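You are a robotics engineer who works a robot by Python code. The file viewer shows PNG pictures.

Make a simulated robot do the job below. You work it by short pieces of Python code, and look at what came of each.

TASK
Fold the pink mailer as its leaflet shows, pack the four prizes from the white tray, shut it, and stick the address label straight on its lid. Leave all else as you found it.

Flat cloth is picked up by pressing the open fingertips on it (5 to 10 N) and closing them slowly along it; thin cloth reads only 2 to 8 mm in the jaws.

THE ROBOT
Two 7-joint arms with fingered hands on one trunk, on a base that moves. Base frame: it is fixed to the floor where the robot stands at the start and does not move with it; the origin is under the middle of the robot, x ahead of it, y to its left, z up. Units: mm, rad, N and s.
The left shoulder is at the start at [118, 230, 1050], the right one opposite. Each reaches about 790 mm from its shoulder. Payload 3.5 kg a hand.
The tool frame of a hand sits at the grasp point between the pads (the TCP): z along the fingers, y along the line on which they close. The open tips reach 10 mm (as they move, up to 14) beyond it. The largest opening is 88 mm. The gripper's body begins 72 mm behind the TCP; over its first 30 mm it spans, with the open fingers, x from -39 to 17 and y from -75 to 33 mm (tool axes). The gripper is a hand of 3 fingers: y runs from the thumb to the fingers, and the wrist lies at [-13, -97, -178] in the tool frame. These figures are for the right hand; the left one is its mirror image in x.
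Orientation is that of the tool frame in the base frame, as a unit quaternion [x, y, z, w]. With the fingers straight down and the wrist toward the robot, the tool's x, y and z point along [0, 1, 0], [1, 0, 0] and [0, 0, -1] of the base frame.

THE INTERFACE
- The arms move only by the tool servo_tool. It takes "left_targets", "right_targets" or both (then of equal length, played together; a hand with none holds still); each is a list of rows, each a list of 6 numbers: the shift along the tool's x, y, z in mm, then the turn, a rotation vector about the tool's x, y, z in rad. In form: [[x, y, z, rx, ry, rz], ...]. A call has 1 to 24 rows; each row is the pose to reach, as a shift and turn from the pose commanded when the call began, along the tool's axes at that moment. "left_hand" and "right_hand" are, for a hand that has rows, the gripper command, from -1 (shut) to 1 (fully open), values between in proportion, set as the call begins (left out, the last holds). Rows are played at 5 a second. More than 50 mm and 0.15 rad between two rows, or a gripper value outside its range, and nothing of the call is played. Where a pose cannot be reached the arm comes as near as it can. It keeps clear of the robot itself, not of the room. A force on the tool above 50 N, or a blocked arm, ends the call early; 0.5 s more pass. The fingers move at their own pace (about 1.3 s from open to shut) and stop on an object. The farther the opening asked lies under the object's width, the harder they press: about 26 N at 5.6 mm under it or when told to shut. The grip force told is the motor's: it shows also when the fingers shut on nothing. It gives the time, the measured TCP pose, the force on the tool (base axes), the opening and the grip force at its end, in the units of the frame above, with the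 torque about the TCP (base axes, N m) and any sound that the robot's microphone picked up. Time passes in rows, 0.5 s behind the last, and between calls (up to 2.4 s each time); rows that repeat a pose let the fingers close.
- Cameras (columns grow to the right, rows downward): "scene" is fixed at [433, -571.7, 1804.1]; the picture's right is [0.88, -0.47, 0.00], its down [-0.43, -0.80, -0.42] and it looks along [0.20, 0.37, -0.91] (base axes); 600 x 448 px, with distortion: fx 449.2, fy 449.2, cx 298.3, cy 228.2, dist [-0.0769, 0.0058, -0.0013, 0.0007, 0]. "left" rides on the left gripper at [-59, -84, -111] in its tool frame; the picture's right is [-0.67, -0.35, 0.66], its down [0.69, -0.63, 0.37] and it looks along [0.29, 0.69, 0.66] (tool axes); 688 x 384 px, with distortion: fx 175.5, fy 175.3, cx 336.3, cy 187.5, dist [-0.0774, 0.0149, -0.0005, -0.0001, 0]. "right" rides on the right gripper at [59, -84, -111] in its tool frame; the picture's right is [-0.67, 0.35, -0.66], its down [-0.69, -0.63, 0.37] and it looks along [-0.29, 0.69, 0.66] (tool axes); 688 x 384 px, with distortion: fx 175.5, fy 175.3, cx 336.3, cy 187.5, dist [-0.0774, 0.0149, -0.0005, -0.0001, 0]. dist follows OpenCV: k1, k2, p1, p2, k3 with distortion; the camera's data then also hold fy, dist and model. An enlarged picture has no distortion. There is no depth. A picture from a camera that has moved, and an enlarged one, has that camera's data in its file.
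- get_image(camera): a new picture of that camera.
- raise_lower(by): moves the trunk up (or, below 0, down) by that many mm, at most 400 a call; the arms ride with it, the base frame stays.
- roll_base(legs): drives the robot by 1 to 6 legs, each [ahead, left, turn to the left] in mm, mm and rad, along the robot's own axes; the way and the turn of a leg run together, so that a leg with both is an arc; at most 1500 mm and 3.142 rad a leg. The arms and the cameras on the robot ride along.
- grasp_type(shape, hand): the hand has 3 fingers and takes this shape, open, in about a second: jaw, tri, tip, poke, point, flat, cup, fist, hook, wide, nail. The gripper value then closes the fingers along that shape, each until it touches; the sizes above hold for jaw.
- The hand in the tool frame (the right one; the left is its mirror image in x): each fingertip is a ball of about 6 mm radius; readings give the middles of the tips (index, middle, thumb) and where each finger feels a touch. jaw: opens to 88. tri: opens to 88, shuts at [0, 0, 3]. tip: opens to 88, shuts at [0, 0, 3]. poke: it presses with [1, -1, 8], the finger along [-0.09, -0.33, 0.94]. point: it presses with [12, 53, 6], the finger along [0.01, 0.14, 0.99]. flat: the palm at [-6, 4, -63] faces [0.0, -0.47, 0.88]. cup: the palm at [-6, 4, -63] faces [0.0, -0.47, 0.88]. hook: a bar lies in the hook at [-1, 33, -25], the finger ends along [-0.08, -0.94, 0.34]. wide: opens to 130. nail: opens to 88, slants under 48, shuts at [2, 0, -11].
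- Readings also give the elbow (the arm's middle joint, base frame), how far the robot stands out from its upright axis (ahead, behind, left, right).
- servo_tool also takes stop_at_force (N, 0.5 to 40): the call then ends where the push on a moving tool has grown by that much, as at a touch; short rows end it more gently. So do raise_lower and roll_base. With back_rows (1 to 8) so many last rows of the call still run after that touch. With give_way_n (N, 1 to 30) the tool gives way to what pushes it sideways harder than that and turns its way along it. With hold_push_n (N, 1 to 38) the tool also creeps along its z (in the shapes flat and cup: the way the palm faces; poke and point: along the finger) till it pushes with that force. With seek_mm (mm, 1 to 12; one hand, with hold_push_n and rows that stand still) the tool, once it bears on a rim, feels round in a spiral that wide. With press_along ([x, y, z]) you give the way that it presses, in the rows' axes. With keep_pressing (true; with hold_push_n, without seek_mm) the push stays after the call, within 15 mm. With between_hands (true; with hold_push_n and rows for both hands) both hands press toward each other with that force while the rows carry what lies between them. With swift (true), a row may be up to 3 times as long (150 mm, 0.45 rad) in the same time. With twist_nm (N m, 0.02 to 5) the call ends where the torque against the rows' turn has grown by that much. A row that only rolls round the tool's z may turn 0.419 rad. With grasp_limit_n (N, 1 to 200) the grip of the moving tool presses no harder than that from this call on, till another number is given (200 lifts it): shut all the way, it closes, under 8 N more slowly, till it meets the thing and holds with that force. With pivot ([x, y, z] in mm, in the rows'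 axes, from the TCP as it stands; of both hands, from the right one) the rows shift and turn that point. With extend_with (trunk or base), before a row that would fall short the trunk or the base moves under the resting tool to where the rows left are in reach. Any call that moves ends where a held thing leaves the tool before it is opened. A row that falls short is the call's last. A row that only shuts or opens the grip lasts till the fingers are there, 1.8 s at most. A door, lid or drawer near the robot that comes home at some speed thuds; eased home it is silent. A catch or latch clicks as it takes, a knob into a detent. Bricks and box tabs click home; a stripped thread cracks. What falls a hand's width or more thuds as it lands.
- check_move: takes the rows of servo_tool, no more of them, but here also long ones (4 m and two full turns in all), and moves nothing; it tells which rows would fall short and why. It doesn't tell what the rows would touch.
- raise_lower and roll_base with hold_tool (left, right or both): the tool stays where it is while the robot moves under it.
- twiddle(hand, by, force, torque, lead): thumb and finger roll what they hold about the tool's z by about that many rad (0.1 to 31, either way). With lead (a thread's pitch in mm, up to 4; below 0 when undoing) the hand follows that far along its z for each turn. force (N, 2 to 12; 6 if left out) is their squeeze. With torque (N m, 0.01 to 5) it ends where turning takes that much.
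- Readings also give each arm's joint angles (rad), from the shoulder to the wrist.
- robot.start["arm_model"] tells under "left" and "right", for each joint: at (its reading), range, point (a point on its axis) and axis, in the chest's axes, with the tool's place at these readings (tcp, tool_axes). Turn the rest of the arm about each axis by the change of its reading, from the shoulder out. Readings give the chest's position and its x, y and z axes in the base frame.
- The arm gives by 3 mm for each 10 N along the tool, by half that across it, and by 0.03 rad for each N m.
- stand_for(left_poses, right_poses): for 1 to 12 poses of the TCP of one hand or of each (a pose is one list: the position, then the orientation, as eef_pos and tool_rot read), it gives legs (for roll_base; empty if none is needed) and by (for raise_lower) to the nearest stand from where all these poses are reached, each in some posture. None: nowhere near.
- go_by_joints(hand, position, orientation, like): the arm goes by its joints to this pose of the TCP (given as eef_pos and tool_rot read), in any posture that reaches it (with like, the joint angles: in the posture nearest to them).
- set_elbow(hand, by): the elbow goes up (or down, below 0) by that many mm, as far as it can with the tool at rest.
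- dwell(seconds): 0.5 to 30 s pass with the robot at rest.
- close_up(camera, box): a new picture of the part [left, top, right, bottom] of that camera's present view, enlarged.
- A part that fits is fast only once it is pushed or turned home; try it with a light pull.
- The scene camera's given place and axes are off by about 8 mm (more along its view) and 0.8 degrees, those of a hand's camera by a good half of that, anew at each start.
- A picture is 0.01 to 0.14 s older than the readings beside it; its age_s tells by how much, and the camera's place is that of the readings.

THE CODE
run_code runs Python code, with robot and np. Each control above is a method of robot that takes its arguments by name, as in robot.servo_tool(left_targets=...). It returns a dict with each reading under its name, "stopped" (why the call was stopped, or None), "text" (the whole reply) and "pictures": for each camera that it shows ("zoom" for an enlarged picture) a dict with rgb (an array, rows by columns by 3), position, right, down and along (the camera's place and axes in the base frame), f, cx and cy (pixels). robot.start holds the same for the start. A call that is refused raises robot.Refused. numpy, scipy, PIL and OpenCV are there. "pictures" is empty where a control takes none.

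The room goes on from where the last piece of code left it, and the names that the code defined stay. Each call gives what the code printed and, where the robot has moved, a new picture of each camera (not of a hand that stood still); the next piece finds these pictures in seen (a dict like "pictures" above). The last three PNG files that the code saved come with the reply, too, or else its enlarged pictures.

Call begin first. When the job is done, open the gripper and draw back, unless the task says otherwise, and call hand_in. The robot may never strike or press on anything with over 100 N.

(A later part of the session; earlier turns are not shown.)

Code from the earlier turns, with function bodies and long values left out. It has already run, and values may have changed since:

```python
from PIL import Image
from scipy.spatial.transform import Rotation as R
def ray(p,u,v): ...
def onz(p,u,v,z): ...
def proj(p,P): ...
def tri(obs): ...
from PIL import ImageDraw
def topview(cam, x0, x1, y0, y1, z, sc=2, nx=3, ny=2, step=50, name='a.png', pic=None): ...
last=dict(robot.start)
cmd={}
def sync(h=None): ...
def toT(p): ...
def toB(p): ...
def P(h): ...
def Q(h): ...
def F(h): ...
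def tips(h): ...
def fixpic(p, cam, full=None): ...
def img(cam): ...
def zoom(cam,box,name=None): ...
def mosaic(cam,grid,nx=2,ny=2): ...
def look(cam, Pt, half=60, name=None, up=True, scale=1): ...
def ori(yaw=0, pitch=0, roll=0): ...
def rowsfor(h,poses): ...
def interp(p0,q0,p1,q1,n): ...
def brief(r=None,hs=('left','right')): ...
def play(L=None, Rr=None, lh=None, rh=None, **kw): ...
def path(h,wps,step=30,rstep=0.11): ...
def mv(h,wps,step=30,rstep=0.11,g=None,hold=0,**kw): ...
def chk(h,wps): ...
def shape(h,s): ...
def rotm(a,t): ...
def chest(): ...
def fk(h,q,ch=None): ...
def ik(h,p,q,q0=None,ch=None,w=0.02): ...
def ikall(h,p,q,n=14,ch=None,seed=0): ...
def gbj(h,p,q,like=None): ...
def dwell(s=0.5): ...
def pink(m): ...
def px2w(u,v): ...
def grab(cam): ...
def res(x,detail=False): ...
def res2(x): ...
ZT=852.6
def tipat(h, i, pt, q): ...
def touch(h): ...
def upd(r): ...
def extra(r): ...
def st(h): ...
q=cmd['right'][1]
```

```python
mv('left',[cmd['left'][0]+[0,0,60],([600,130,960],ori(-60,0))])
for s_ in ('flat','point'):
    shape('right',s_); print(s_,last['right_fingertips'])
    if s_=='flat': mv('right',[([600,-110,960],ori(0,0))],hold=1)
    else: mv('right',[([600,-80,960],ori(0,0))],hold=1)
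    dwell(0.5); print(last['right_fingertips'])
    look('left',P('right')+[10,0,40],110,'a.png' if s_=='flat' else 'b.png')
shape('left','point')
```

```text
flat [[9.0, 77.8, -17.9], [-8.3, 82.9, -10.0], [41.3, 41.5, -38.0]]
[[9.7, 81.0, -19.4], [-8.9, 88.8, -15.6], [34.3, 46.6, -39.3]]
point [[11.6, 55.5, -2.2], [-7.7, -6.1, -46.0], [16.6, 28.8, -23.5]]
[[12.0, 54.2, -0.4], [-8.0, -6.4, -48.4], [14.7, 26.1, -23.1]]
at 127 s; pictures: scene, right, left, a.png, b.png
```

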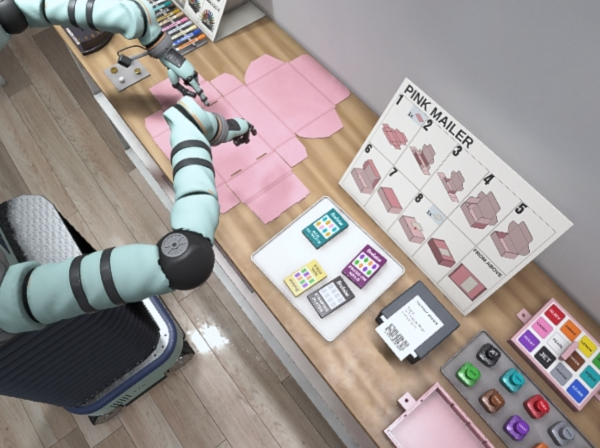

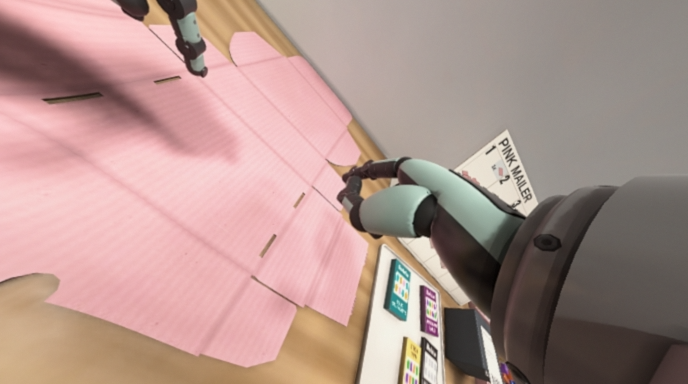

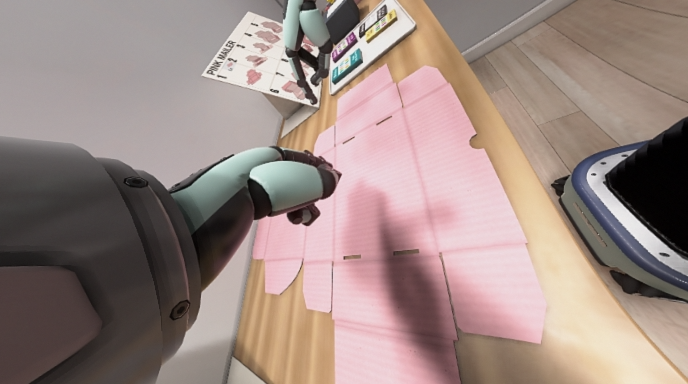

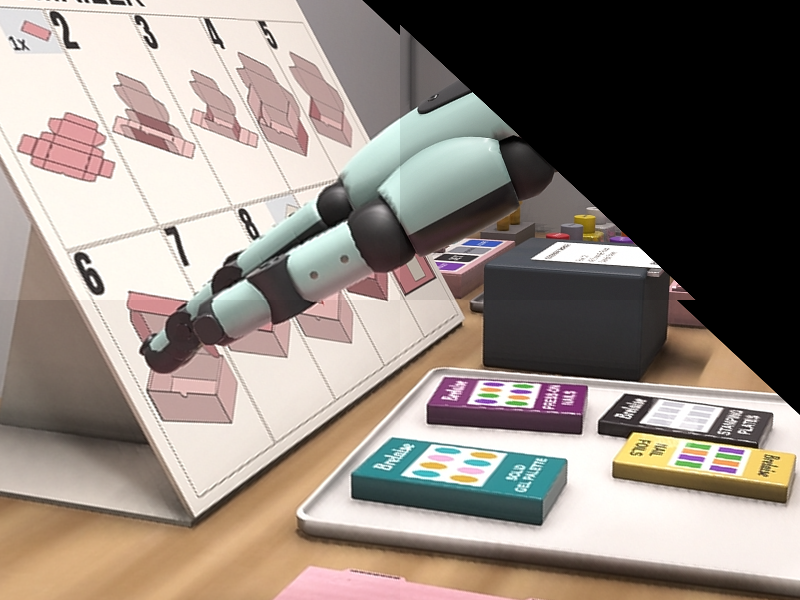

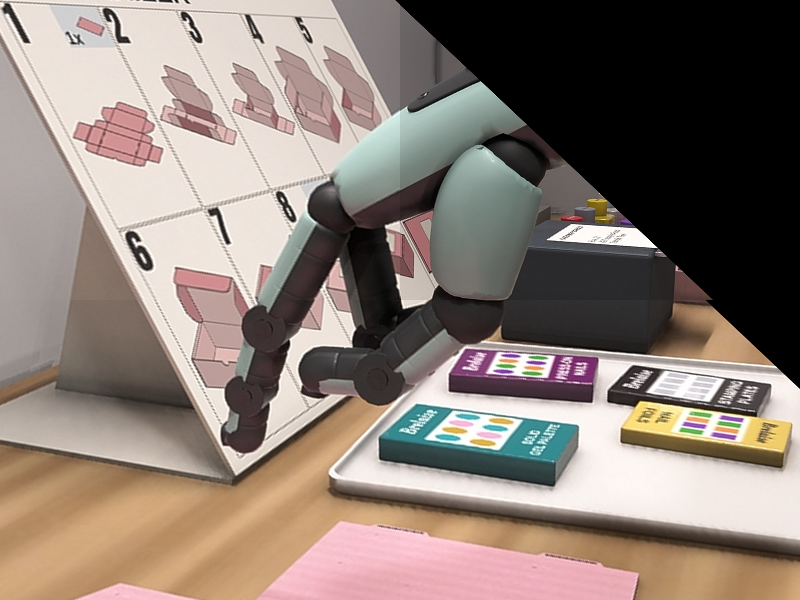

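```python
shape('right','flat'); shape('left','flat'); dwell(0.5)
qR=ori(50,-25); qL=ori(-50,-25)
def mv2(lw,rw,step=30,rstep=0.11,hold=0,**kw):
    A=path('left',lw,step,rstep); B=path('right',rw,step,rstep)
    if len(lw)==1 and len(rw)==1:
        n=max(len(A),len(B)); A=interp(*cmd['left'],*A[-1],n); B=interp(*cmd['right'],*B[-1],n)
    return play(L=A+[A[-1]]*hold,Rr=B+[B[-1]]*hold,**kw)
mv2([tipat('left',1,[650,110,900],qL)],[tipat('right',1,[650,-30,900],qR)],hold=1)
mv2([tipat('left',1,[650,110,862],qL)],[tipat('right',1,[650,-30,862],qR)],step=8,hold=1)
st('left');st('right')
dn=lambda h: list(map(float,cmd[h][1].inv().apply([0,0,-1.])))
mv2([None],[None],hold=8,hold_push_n=4,press_along=dn('right')); st('left');st('right')
mv2([cmd['left'][0]+[-40,0,0]],[cmd['right'][0]+[-40,0,0]],step=4,hold_push_n=4,press_along=dn('right')); st('left');st('right')
m=topview('scene',380,1000,-280,380,ZT,sc=1.4,nx=2,ny=2,name='a.png',step=50)
```

```text
L P [589.4 166.6 885.5] F [ 0.1  0.7 -0.6] gap 0.0 touch None tips [[634.6, 96.9, 870.1], [648.4, 109.8, 859.8], [600.4, 99.0, 901.6]]
R P [592.1 -89.  885.3] F [0.7 0.5 0.3] gap 0.0 touch None tips [[635.0, -24.3, 868.0], [652.4, -30.5, 861.4], [604.9, -21.3, 900.3]]
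L P [589.8 166.7 879. ] F [ 0.3 -0.8  0.4] gap 0.0 touch None tips [[634.9, 96.9, 863.4], [655.3, 101.8, 859.4], [600.7, 99.0, 894.9]]
R P [591.9 -89.  879. ] F [-0.2  0.4  1.3] gap 0.0 touch [None, [-9.0, 92.3, -13.7], None] tips [[635.0, -24.4, 861.7], [656.5, -25.9, 858.4], [604.9, -21.4, 894.0]]
L P [550.7 166.8 877.4] F [ 2.1 -0.1  4.3] gap 0.0 touch [None, [8.7, 90.9, -14.6], None] tips [[596.5, 97.1, 863.1], [615.7, 103.6, 856.2], [561.9, 99.3, 894.3]]
R P [551.2 -87.8 877.7] F [ 1.6 -0.7  3.7] gap 0.0 touch [None, [-8.7, 90.9, -13.5], None] tips [[594.1, -22.3, 861.1], [615.9, -26.8, 857.1], [564.4, -20.4, 893.5]]
at 138 s; pictures: scene, right, left, a.png
```

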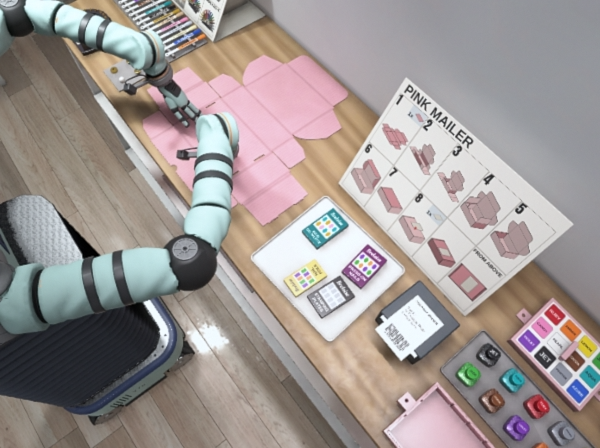

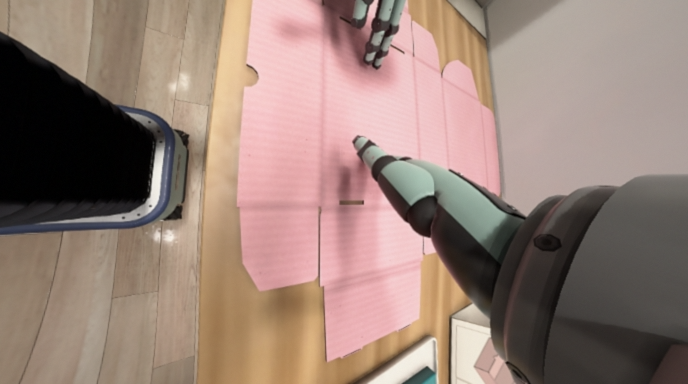

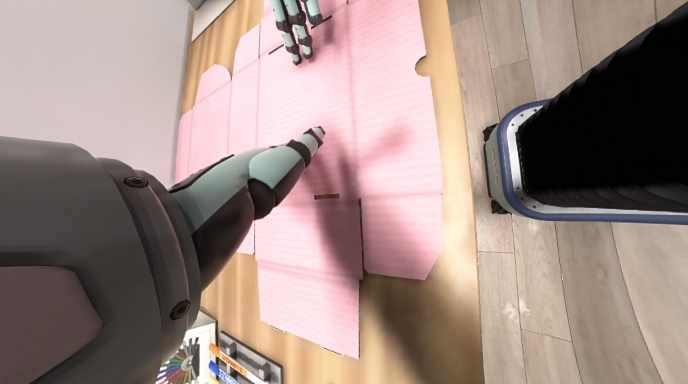

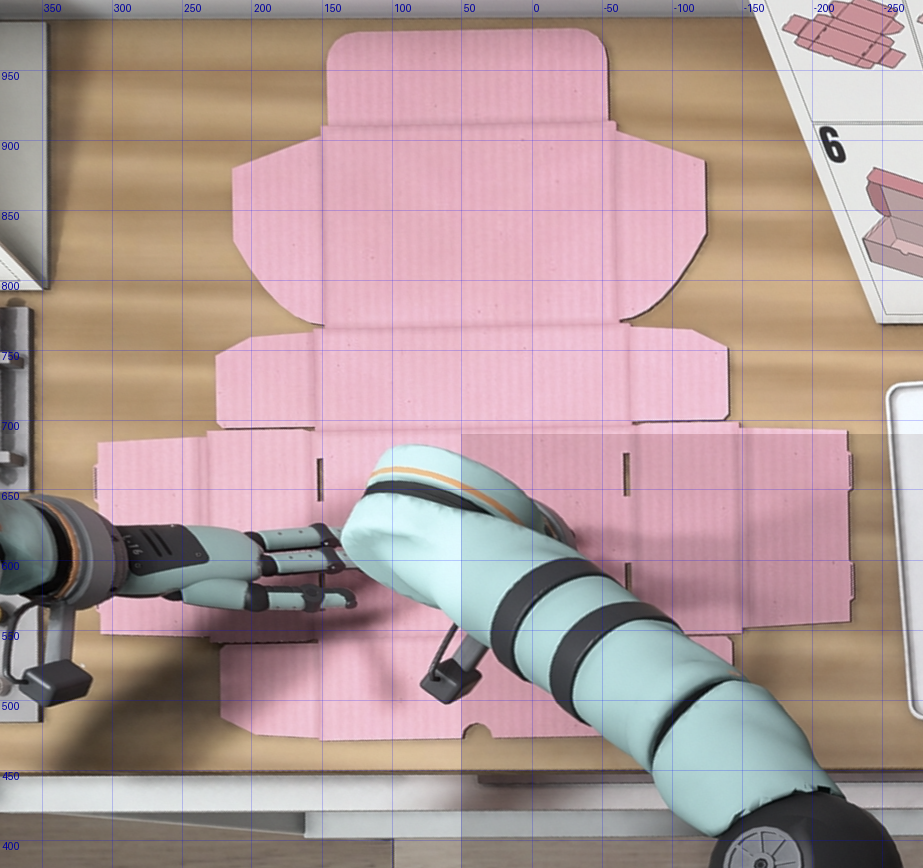

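```python
mv2([cmd['left'][0]+[0,0,40]],[cmd['right'][0]+[0,0,40]],step=15)
qR=ori(10,-30); qL=ori(-10,-30)
mv2([tipat('left',1,[706,272,900],qL)],[tipat('right',1,[712,-186,900],qR)],hold=1)
mv2([tipat('left',1,[706,272,862],qL)],[tipat('right',1,[712,-186,862],qR)],step=8,hold=1)
mv2([None],[None],hold=12,hold_push_n=3,press_along=dn('right')); st('left');st('right')
mv2([cmd['left'][0]+[-35,0,0]],[cmd['right'][0]+[-37,0,0]],step=3,hold_push_n=2.5,press_along=dn('right')); st('left');st('right')
m=topview('scene',380,1000,-280,380,ZT,sc=1.4,nx=2,ny=2,name='a.png',step=50)
```

```text
L P [622.7 278.8 883.4] F [-0.4 -0.3  1.5] gap 0.0 touch [None, [9.3, 93.7, -14.1], None] tips [[700.6, 254.9, 860.7], [711.8, 272.0, 855.5], [675.8, 233.9, 894.1]]
R P [ 628.6 -190.3  884.4] F [-0.1  0.5  3.5] gap 0.0 touch [None, [-9.1, 92.3, -13.2], None] tips [[702.4, -168.1, 860.9], [714.5, -185.0, 855.5], [683.0, -146.6, 894.3]]
L P [587.7 277.7 883.6] F [0.8 1.2 4. ] gap 0.0 touch [None, [8.9, 91.1, -13.4], None] tips [[665.8, 253.8, 861.7], [673.5, 271.7, 853.7], [640.7, 232.8, 894.9]]
R P [ 591.4 -189.5  885.2] F [1.9 0.7 2.4] gap 0.0 touch [None, [-8.4, 89.1, -10.5], None] tips [[664.6, -166.6, 861.7], [674.7, -184.1, 853.9], [645.8, -145.8, 895.3]]
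at 149 s; pictures: scene, right, left, a.png
```

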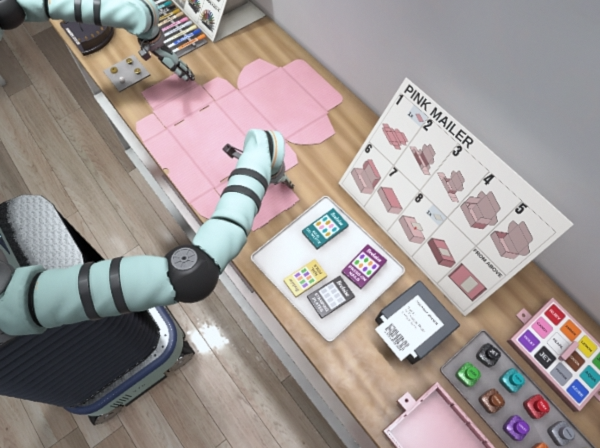

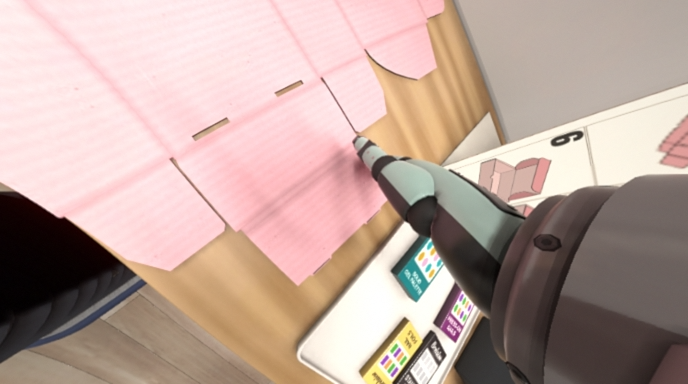

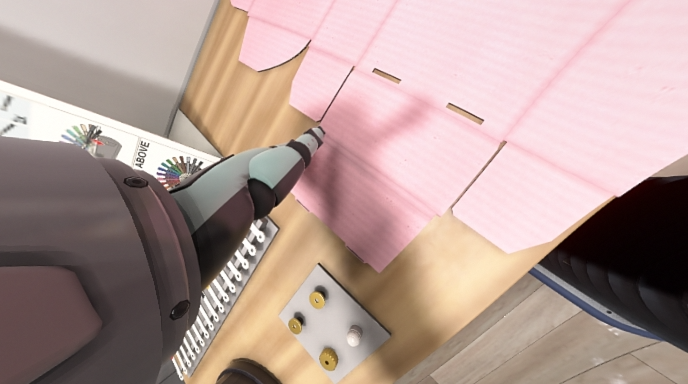

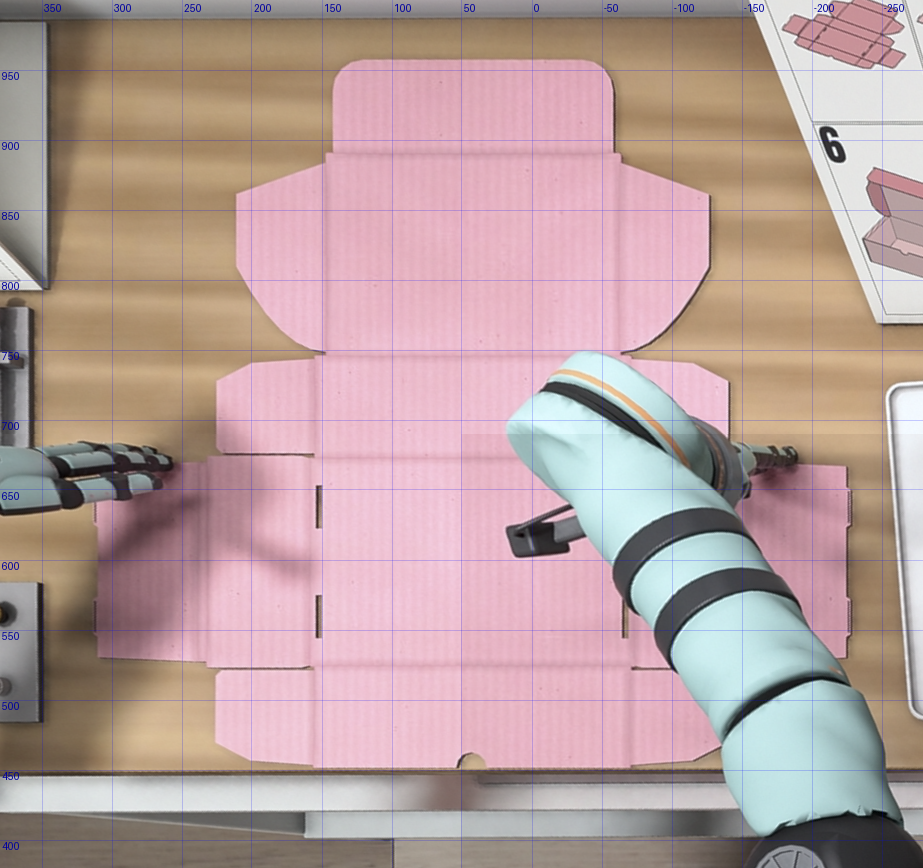

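```python
mv2([cmd['left'][0]+[-98,0,0]],[cmd['right'][0]+[-98,0,0]],step=4.5,hold_push_n=2.5,press_along=dn('right')); st('left');st('right')
mv2([cmd['left'][0]+[8,0,50]],[cmd['right'][0]+[8,0,50]],step=15)
mv2([([480,300,1000],ori(-20,-10))],[([440,-330,1000],ori(10,-10))])
r=upd(robot.roll_base(legs=[[-70,0,0]])); sync(); print(last['robot x, y, heading'])
m=topview('scene',330,900,-280,380,ZT,sc=2,nx=2,ny=2,name='a.png',step=25)
```

```text
L P [488.7 277.6 884.4] F [1.6 0.7 1.8] gap 0.0 touch [None, [8.8, 90.5, -12.5], None] tips [[566.7, 253.6, 862.3], [574.4, 271.4, 854.3], [541.7, 232.6, 895.5]]
R P [ 492.7 -191.   883.4] F [1.6 0.4 3.8] gap 0.0 touch [None, [-9.4, 90.7, -12.7], None] tips [[566.5, -168.7, 859.4], [578.5, -185.1, 854.5], [547.1, -147.3, 893.5]]
[-69.8, 22.5, 0.171]
at 159 s; pictures: scene, right, left, a.png
```

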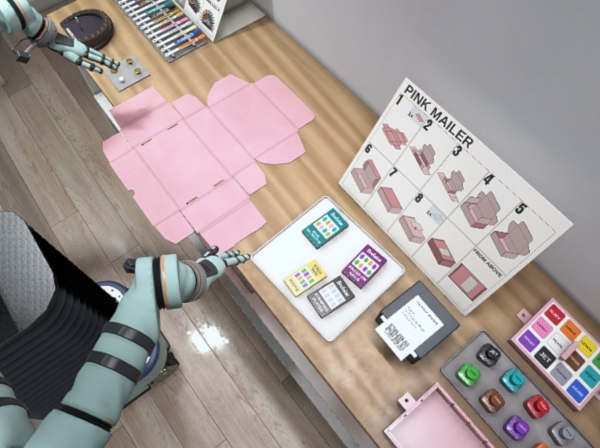

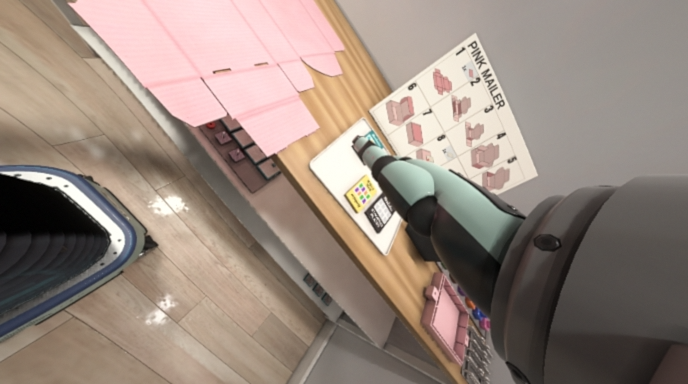

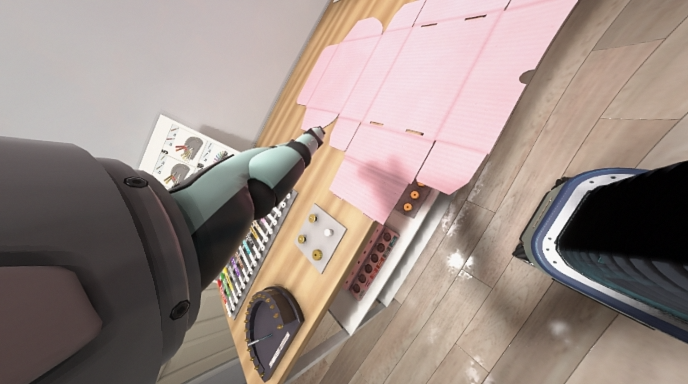

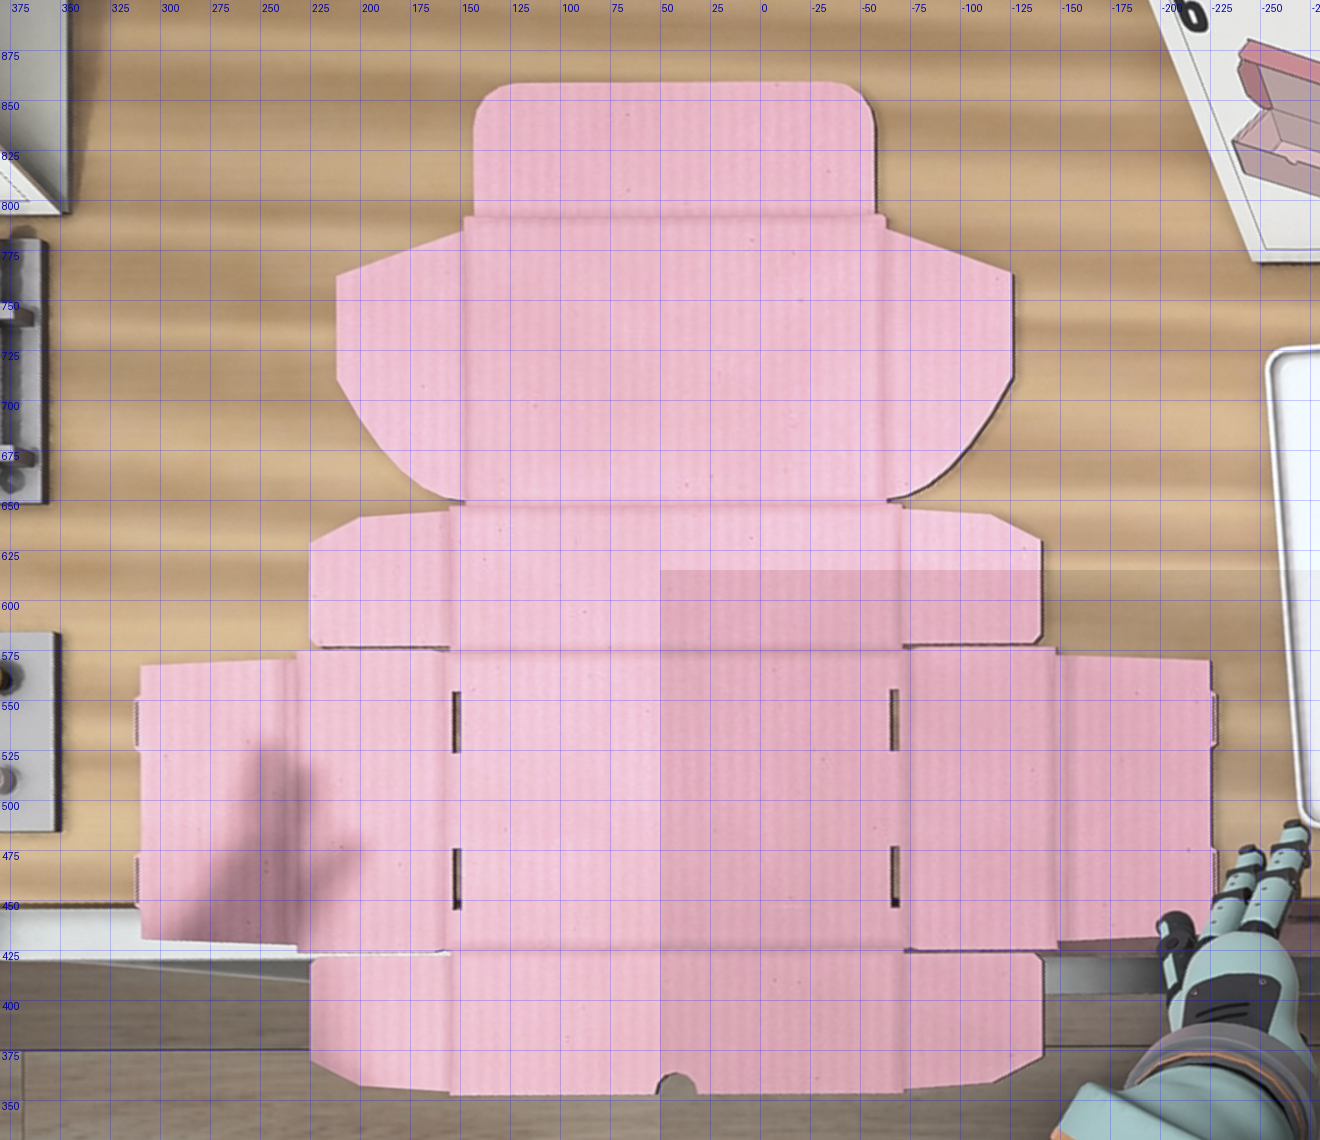

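```python
BOX=dict(u=500.3,v=42.5,yaw=0.0,z=851.2)
ANG={k:0.0 for k in 'front back lid tuck feL feR beL beR dL dR sL sR rL rR iL iR'.split()}
def mir(pl): return [(a,-b) for a,b in pl]
ear=[(76.5,113),(76.5,179),(80.5,183),(129,183),(142,158),(145,113)]
fear=[(-a,b) for a,b in ear]
dust=[(149.5,105.2),(151,115),(157,127),(165,137),(177,148),(193,159),(210.5,169),(262,169),(285,105.2)]
so=[(-75.5,115.5),(-75.5,189.5),(75.5,189.5),(75.5,115.5)]; ro=[(-71.5,189.5),(-71.5,196),(71.5,196),(71.5,189.5)]; io=[(-71.5,196),(-68.5,267.5),(68.5,267.5),(71.5,196)]
# name: parent, hinge point, outward direction, polygon
PAN={'base':(None,None,None,[(-74.5,-115.5),(-74.5,115.5),(74.5,115.5),(74.5,-115.5)]),
'front':('base',(-74.5,0),(-1,0),[(-74.5,113),(-147,113),(-147,11),(-137,0),(-147,-11),(-147,-113),(-74.5,-113)]),
'back':('base',(74.5,0),(1,0),[(74.5,113),(147.5,113),(147.5,-113),(74.5,-113)]),
'lid':('back',(147.5,0),(1,0),[(147.5,105.2),(292,105.2),(292,-105.2),(147.5,-105.2)]),
'tuck':('lid',(292,0),(1,0),[(292,100),(337,100),(352,93),(358.5,78),(358.5,-78),(352,-93),(337,-100),(292,-100)]),
'feL':('front',(0,113),(0,1),fear),'feR':('front',(0,-113),(0,-1),mir(fear)),
'beL':('back',(0,113),(0,1),ear),'beR':('back',(0,-113),(0,-1),mir(ear)),
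'dL':('lid',(0,105.2),(0,1),dust),'dR':('lid',(0,-105.2),(0,-1),mir(dust)),
'sL':('base',(0,115.5),(0,1),so),'sR':('base',(0,-115.5),(0,-1),mir(so)),
'rL':('sL',(0,189.5),(0,1),ro),'rR':('sR',(0,-189.5),(0,-1),mir(ro)),
'iL':('rL',(0,196),(0,1),io),'iR':('rR',(0,-196),(0,-1),mir(io))}
def ptf(name,ang=None,box=None):
    ang=ang or ANG; box=box or BOX
    if name=='base':
        return R.from_euler('ZYX',[box['yaw'],box.get('pitch',0),box.get('roll',0)],degrees=True).as_matrix(),np.array([box['u'],box['v'],box['z']])
    par,hp,od,_=PAN[name]; Rp,tp=ptf(par,ang,box)
    hp=np.array([*hp,0.]); ax=np.cross([*od,0.],[0,0,1.]); Rh=rotm(ax,np.radians(ang[name]))
    return Rp@Rh, tp+Rp@(hp-Rh@hp)
def ppt(name,a,b,n=0,box=None,**over):
    Rm,t=ptf(name,{**ANG,**over},box); return Rm@np.array([a,b,n],float)+t
def overlay(p,name=None,only=None,**over):
    im=Image.fromarray(p['rgb']); d=ImageDraw.Draw(im)
    for k in (only or PAN):
        pl=PAN[k][3]; W=np.array([ppt(k,a,b,0,**over) for a,b in pl+[pl[0]]])
        W=np.concatenate([np.linspace(W[i],W[i+1],8) for i in range(len(W)-1)])
        if np.any((W-p['position'])@p['along']<15): continue
        d.line([tuple(x) for x in proj(p,W)],fill=(0,90,255),width=1)
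    if name: im.save(name)
    return np.array(im)
shape('left','jaw')
qL=ori(-85,1.2)
mv('left',[([503,90,930],qL)],g=1.0); mv('left',[[503,90,866]],step=10,hold=1)
mv('left',[None],hold=14,hold_push_n=12,keep_pressing=True); st('left')
qR=ori(45,15)
w=[tipat('right',1,[325,-15,930],qR),tipat('right',1,[325,-15,838],qR),tipat('right',1,[368,-15,838],qR)]
chk('right',w)
```

```text
L P [502.8  89.7 860.8] F [-3.   3.4 11.8] gap 78.8 touch [None, [8.3, 53.5, 8.9], [-3.9, -52.9, 6.8]] tips [[501.8, 41.5, 859.3], [515.9, 39.4, 858.6], [498.8, 137.6, 858.1]]
right hand would fall short: row 1, 2 (row 1: joint 4 at its end (1 is at the shoulder); short by 140.0 mm and 0.332 rad; another posture of the arm reaches the last pose; with extend_with the robot looks for a place from which the rows are in reach)
right fingertips at the last pose, as now bent (base frame): [[347.0, 50.0, 838.0], [367.0, 47.0, 837.0], [306.0, 36.0, 851.0]]
at 169 s; pictures: scene, left
```

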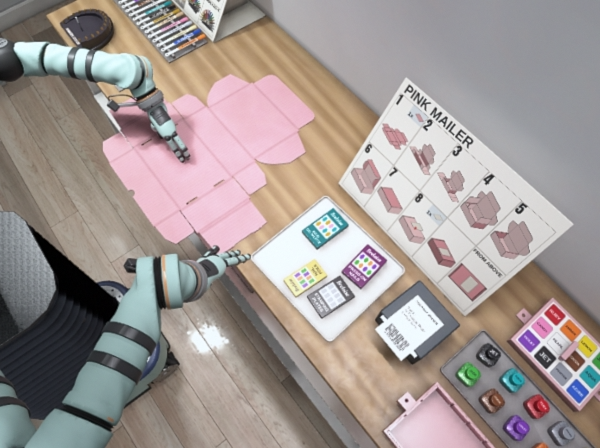

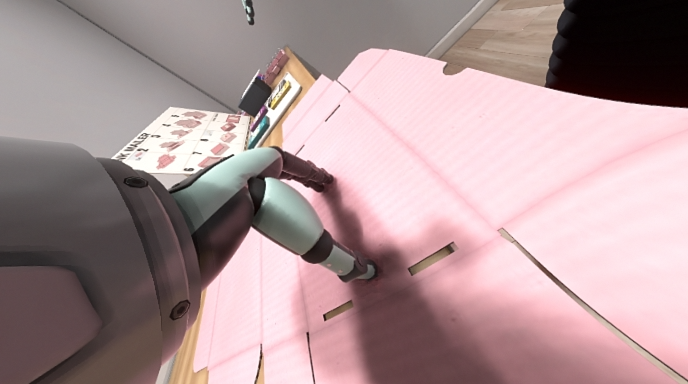

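```python
shape('right','nail'); mv('right',[([400,-200,980],ori(0,0))],g=0.05,hold=3); print(last['right_fingertips'])
def fw(th,r=62,off=8,v=-25):
    t=np.radians(th); return np.array([425.5,v,851.2])+r*np.array([-np.cos(t),0,np.sin(t)])-off*np.array([np.sin(t),0,np.cos(t)])
w=[tipat('right',2,[338,-25,900],ori(0,25)),tipat('right',2,[338,-25,840],ori(0,25)),tipat('right',2,fw(0),ori(0,25)),tipat('right',2,fw(45),ori(0,15)),tipat('right',2,fw(90),ori(0,5)),tipat('right',2,fw(130),ori(0,0))]
chk('right',w); brief()
```

```text
[[0.1, 29.6, -10.6], [-8.5, -2.9, -40.7], [0.0, -29.8, -9.8]]
every row is in reach
right fingertips at the last pose, as now bent (base frame): [[514.0, 65.0, 905.0], [483.0, 51.0, 934.0], [456.0, 55.0, 905.0]]
left P [502.4  89.3 861. ] F [-2.3  1.5 12.5] gap 77.2 gf 0.1 err [-0.4 -0.3  0.2] j [ 1.33  0.69 -1.18  1.22  2.19 -1.13 -0.59]
right P [ 402.1 -202.9  980.1] F [ 0.3  0.6 -1.1] gap 47.3 gf 0.0 err [0. 0. 0.] j [ 1.41  1.46 -1.2   2.3   1.46 -1.46  1.73]
at 174 s; pictures: scene, right
```

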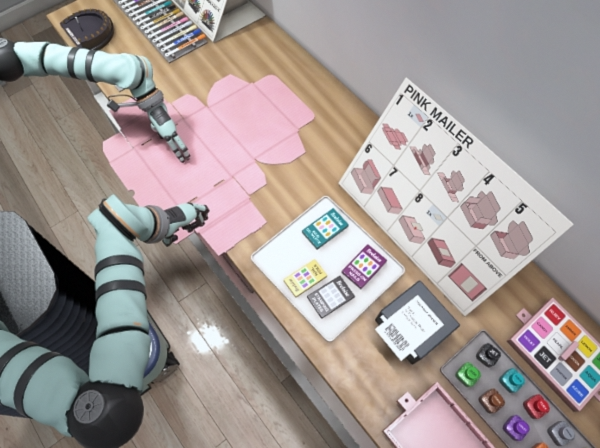

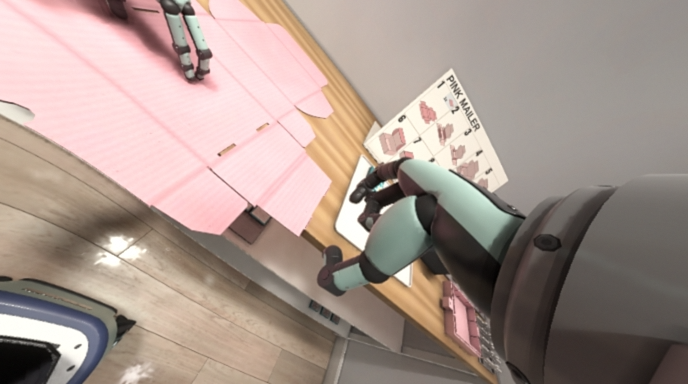

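```python
TH_R=np.array([0,-29.8,-10.3])
def at(off,pt,q): return (np.array(pt,float)-q.apply(off),q)
def fwp(th,r=64): return at(TH_R,fw(th,r),ori(0,np.interp(th,[0,90,140],[25,5,0])))
mv('right',[at(TH_R,[338,-25,900],ori(0,25))])
mv('right',[at(TH_R,[338,-25,840],ori(0,25)),at(TH_R,[361,-25,840],ori(0,25))],step=10,hold=1); st('right')
for th0,th1 in ((0,10),(10,25),(25,45)):
    play(Rr=[fwp(t) for t in np.linspace(th0,th1,5)]+[fwp(th1)]*5); print(th1); st('right')
overlay(img('left'),'a.png',only=['base','front','feL','feR'],front=45)
```

```text
R P [389.  -23.7 841.9] F [-0.3  0.6  0.2] gap 46.6 touch None tips [[411.2, -23.5, 864.1], [369.0, -32.3, 877.4], [357.9, -23.8, 838.0]]
10
R P [393.6 -25.5 855.9] F [ 0.4  0.4 -1.3] gap 45.9 touch [None, None, [-0.3, -28.5, -15.3]] tips [[416.8, -25.1, 877.1], [375.2, -33.9, 892.3], [362.3, -25.7, 853.4]]
25
R P [397.5 -25.7 870.7] F [-0.8 -0.4 -4.6] gap 45.7 touch [None, None, [0.6, -26.9, -15.2]] tips [[421.9, -25.8, 890.5], [381.3, -34.3, 908.1], [366.1, -25.6, 870.1]]
45
R P [404.  -25.3 887.5] F [-2.  -0.8 -2.7] gap 45.9 touch [None, None, [-0.5, -25.9, -13.8]] tips [[429.8, -25.3, 905.4], [390.6, -33.8, 926.0], [372.6, -25.2, 889.2]]
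at 188 s; pictures: scene, right, a.png
```

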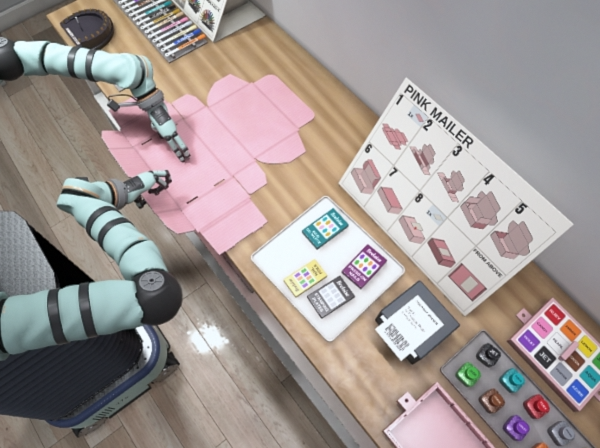

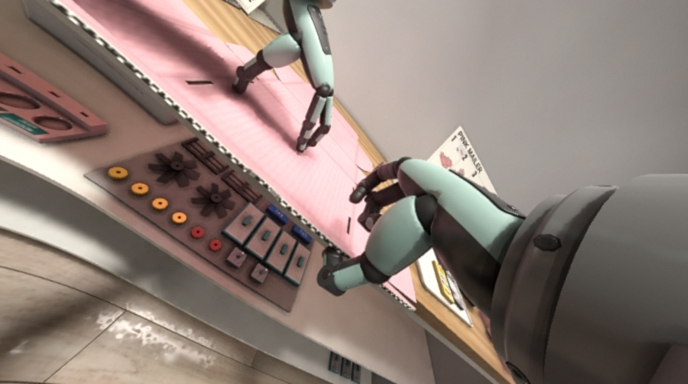

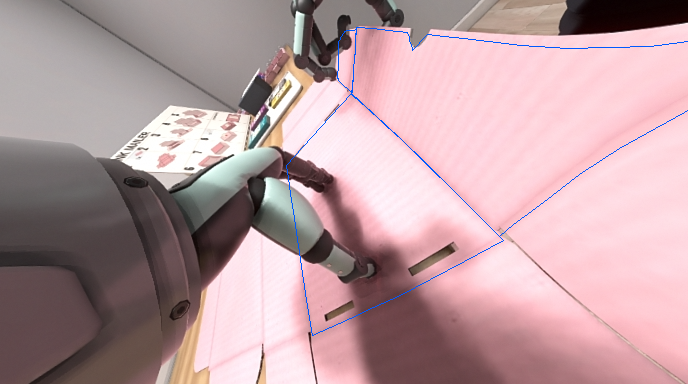

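```python
for th0,th1 in ((45,70),(70,95),(95,85),(85,75),(75,65),(65,55),(55,40)):
    play(Rr=[fwp(t) for t in np.linspace(th0,th1,5)[1:]]+[fwp(th1)]*6); print(th1,F('right').round(1),touch('right'),'L',F('left').round(1))
p=img('left')
Image.fromarray(np.vstack([overlay(p,only=['base','front','feL','feR'],front=a) for a in (55,70)])).save('a.png')
```

```text
70 [-2.2 -0.5 -3.3] [None, None, [-0.1, -25.1, -12.9]] L [ 1.1 -1.4 10.2]
95 [-2.7 -0.4 -1. ] [None, None, [0.5, -24.8, -11.5]] L [ 2.  -0.4 11. ]
85 [-1.9  0.1 -1. ] [None, None, [0.9, -25.5, -13.1]] L [ 1.5 -0.2 12.2]
75 [-0.8 -0.1 -0.7] [None, None, [0.4, -23.6, -12.1]] L [ 1.7 -1.1 11.4]
65 [-0.4 -0.4  0. ] None L [ 1.1 -0.5 11.7]
55 [-0.3 -0.   0.2] None L [ 1.6 -1.4 11.7]
40 [ 0.5 -0.1  0.8] None L [ 3.  -0.5 10.7]
at 205 s; pictures: scene, right, a.png
```

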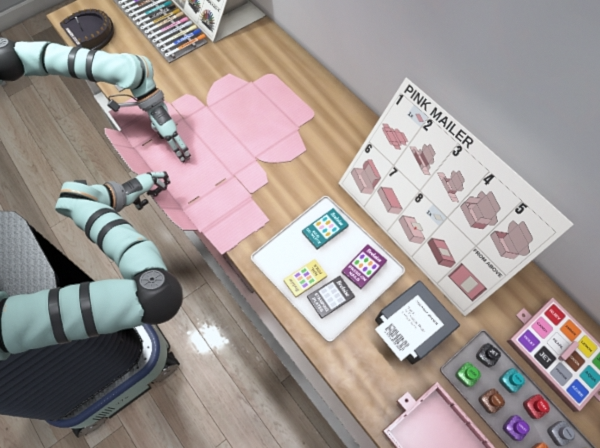

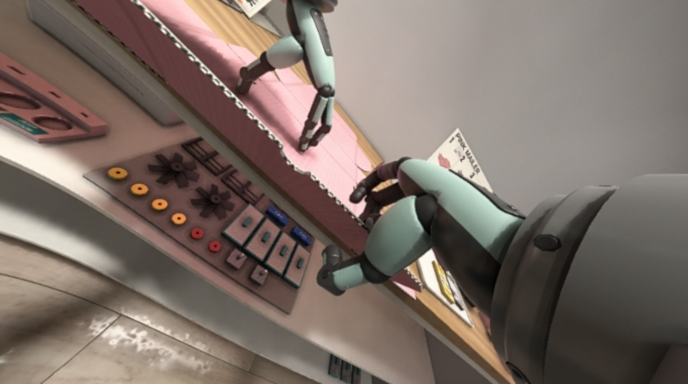

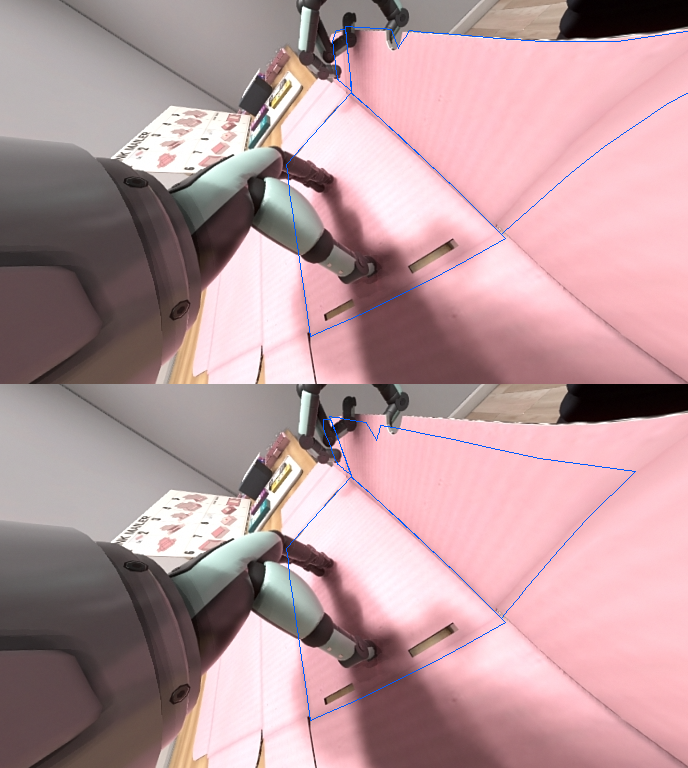

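```python
play(Rr=[fwp(t) for t in np.arange(45,126,5)]+[fwp(125)]*6); print(F('right').round(1),touch('right'),'L',F('left').round(1))
p0=img('left')
play(Rr=[fwp(t) for t in np.arange(120,69,-5)]+[fwp(70)]*2)
p1=img('left'); dwell(10); p2=img('left')
Image.fromarray(np.vstack([overlay(p0,only=['base','front'],front=120),overlay(p1,only=['base','front'],front=90),overlay(p2,only=['base','front'],front=90)])).save('a.png')
```

```text
[-3.5 -0.6  1. ] [None, None, [-2.2, -26.3, -4.3]] L [ 3.  -1.1 12.2]
at 225 s; pictures: scene, right, a.png
```

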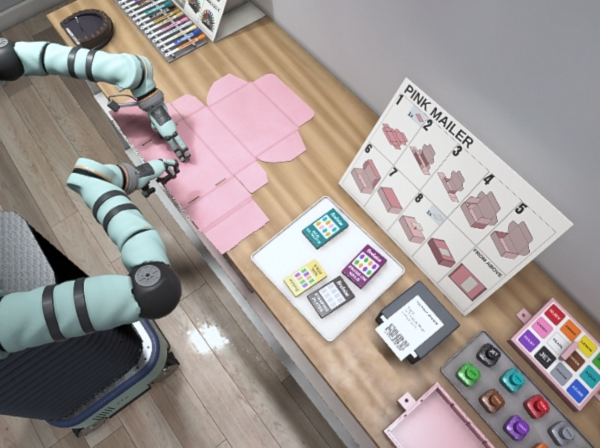

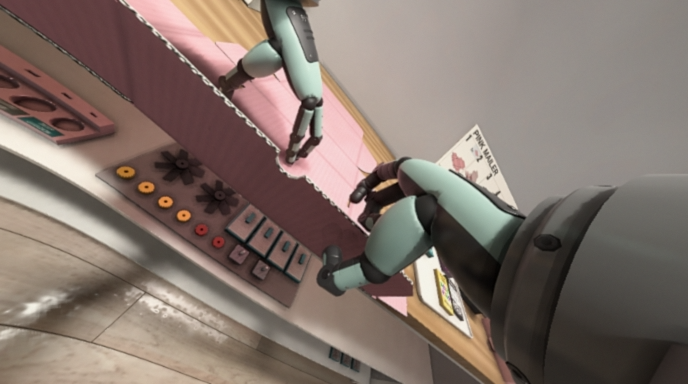

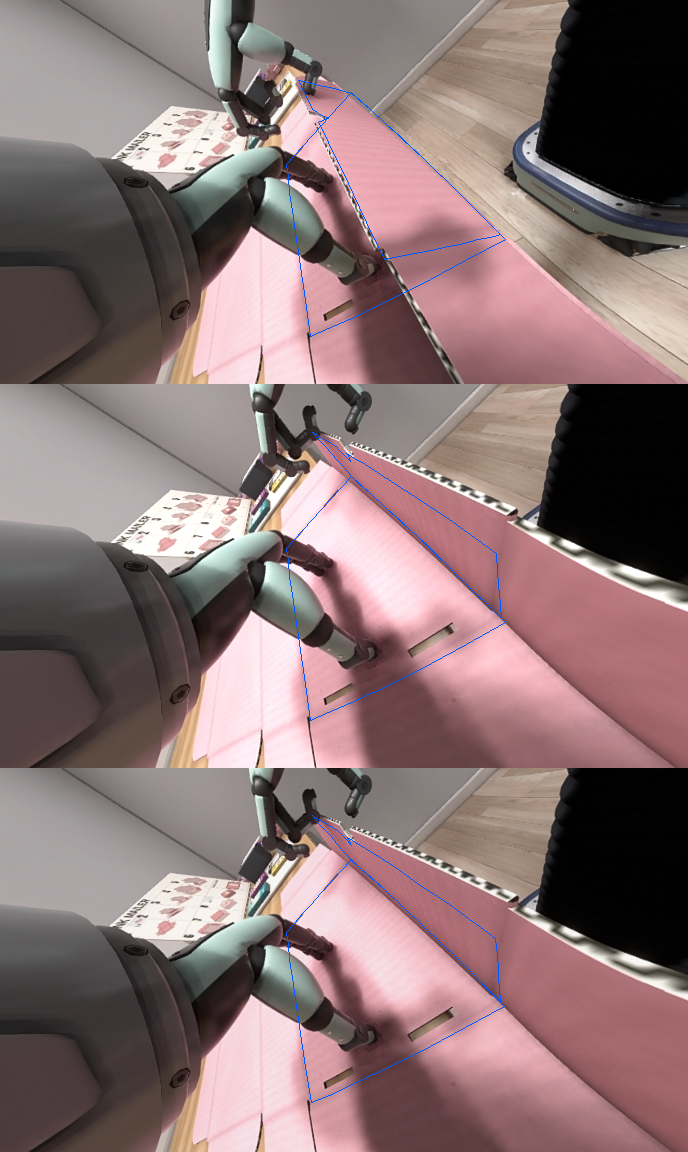

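```python
def solve_ang(p,uv,panel,a,b,key=None,n=0,rng=(-20,200)):
    key=key or panel; ths=np.arange(*rng,0.5)
    W=np.array([ppt(panel,a,b,n,**{key:t}) for t in ths]); o,d=ray(p,*uv)
    e=np.linalg.norm(np.cross(W-o,d),axis=1); i=e.argmin(); return ths[i],round(e[i],1)
print(solve_ang(p0,(385,256),'front',-147,113),solve_ang(p1,(514,129),'front',-147,113),solve_ang(p2,(516,133),'front',-147,113))
play(Rr=[fwp(t) for t in np.arange(75,139,4.5)]+[fwp(138)]*4); print(F('right').round(1),touch('right'),'L',F('left').round(1),touch('left'))
p0=img('left')
play(Rr=[fwp(t) for t in np.arange(133,69,-5)]+[fwp(70)]*2)
p1=img('left')
Image.fromarray(np.vstack([overlay(p0,only=['base','front'],front=132),overlay(p1,only=['base','front'],front=90)])).save('a.png')
```

```text
(np.float64(119.0), np.float64(0.6)) (np.float64(84.0), np.float64(4.6)) (np.float64(84.0), np.float64(3.9))
[-3.1  0.6  3. ] [None, None, [-3.7, -25.9, -3.3]] L [ 1.4 -0.9 11.1] [None, [8.1, 53.7, 10.3], [-3.8, -49.5, 6.5]]
at 235 s; pictures: scene, a.png
```

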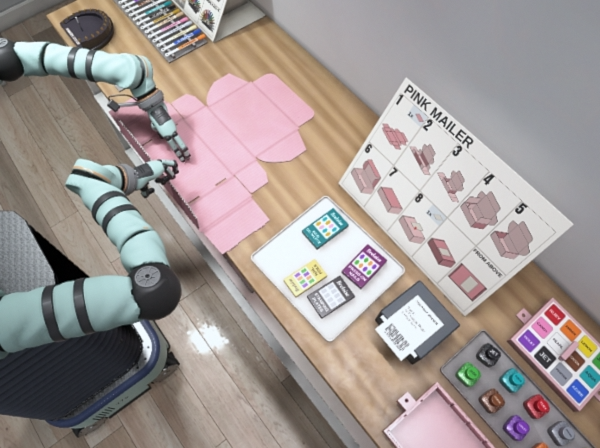

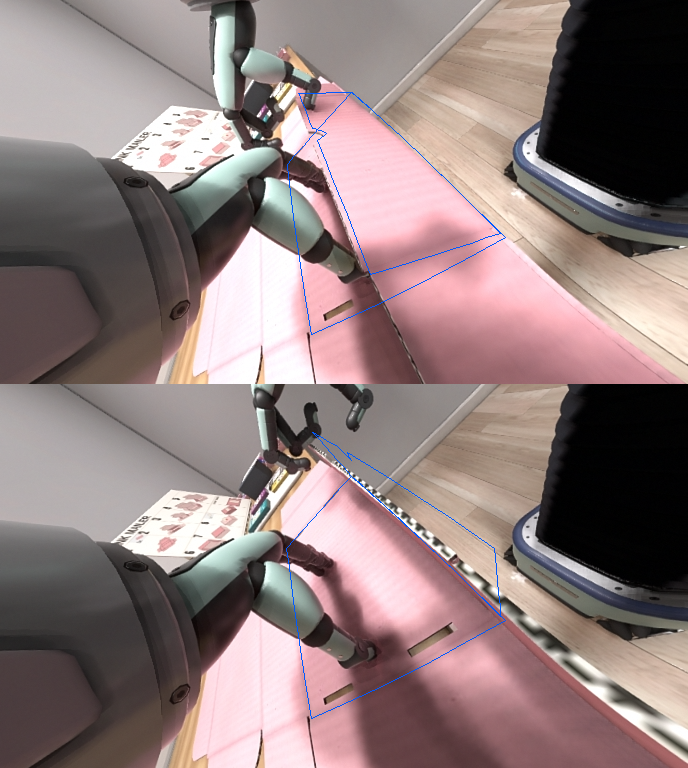

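```python
print(solve_ang(p1,(454,177),'front',-148,113))
IX_R=np.array([0,29.6,-10.6])
def fwi(th,r=62): return at(IX_R,fw(th,r,off=-7.5),ori(0,0))
mv('right',[fwi(108)],step=8)
play(Rr=[fwi(t) for t in np.linspace(105,62,10)]+[fwi(62)]*4); print(F('right').round(1),touch('right'))
p0=img('left')
play(Rr=[fwi(t) for t in np.linspace(66,112,8)]+[fwi(112)]*2)
p1=img('left')
Image.fromarray(np.vstack([overlay(p0,only=['base','front'],front=62),overlay(p1,only=['base','front'],front=90)])).save('a.png')
```

```text
(np.float64(96.0), np.float64(2.7))
[1.9 0.3 0.5] [[-3.1, 26.1, -6.0], None, None]
at 243 s; pictures: scene, right, a.png
```

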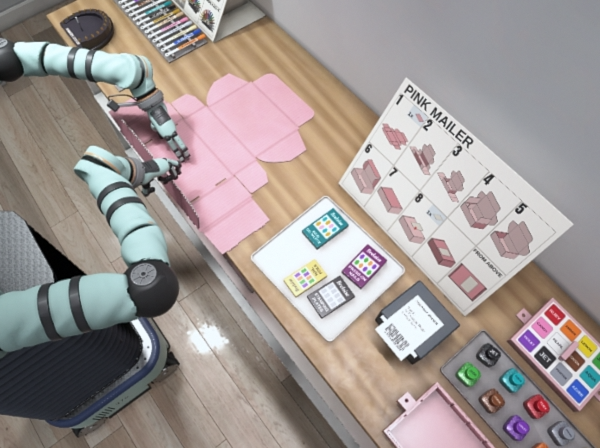

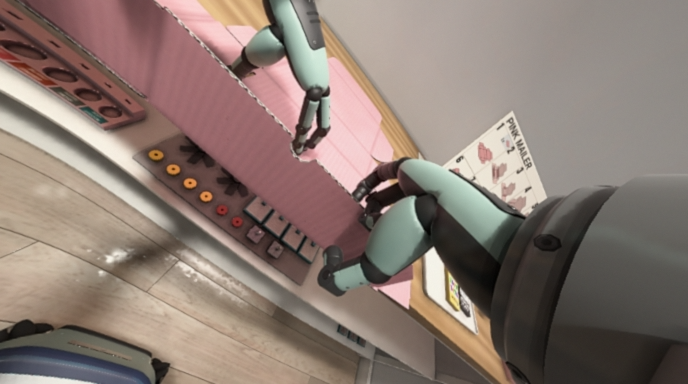

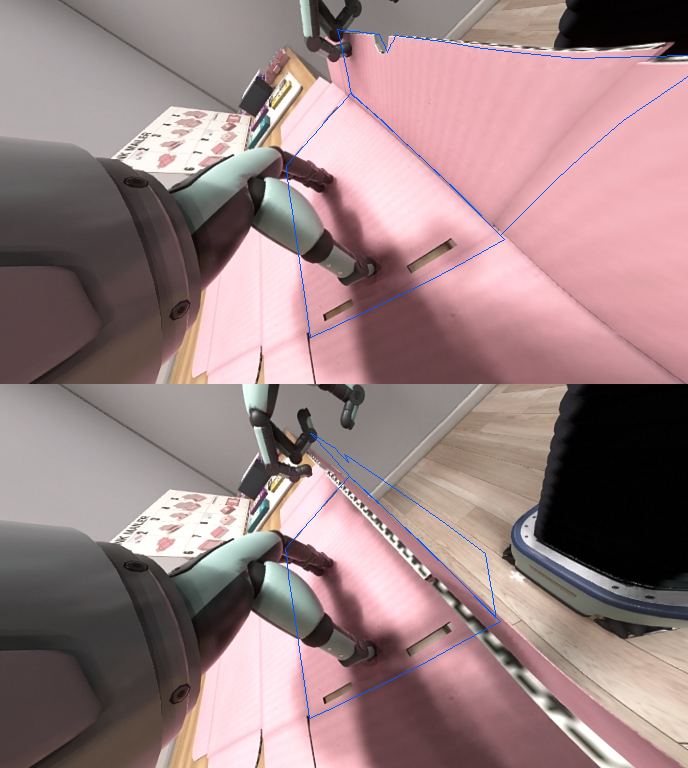

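```python
st('right')
mv('right',[cmd['right'][0]+[0,0,50]],step=10,hold=3)
p1=img('left'); overlay(p1,'a.png',only=['base','front'],front=90)
print(solve_ang(p1,(432,196),'front',-149,113))
```

```text
R P [426.6 -26.5 904.7] F [ 1.7  5.4 18. ] gap 46.0 touch [None, [-9.4, 15.2, -20.4], None] tips [[455.4, -26.9, 915.6], [422.7, -33.8, 945.5], [396.7, -26.9, 914.7]]
(np.float64(99.5), np.float64(0.9))
at 247 s; pictures: scene, right, a.png
```

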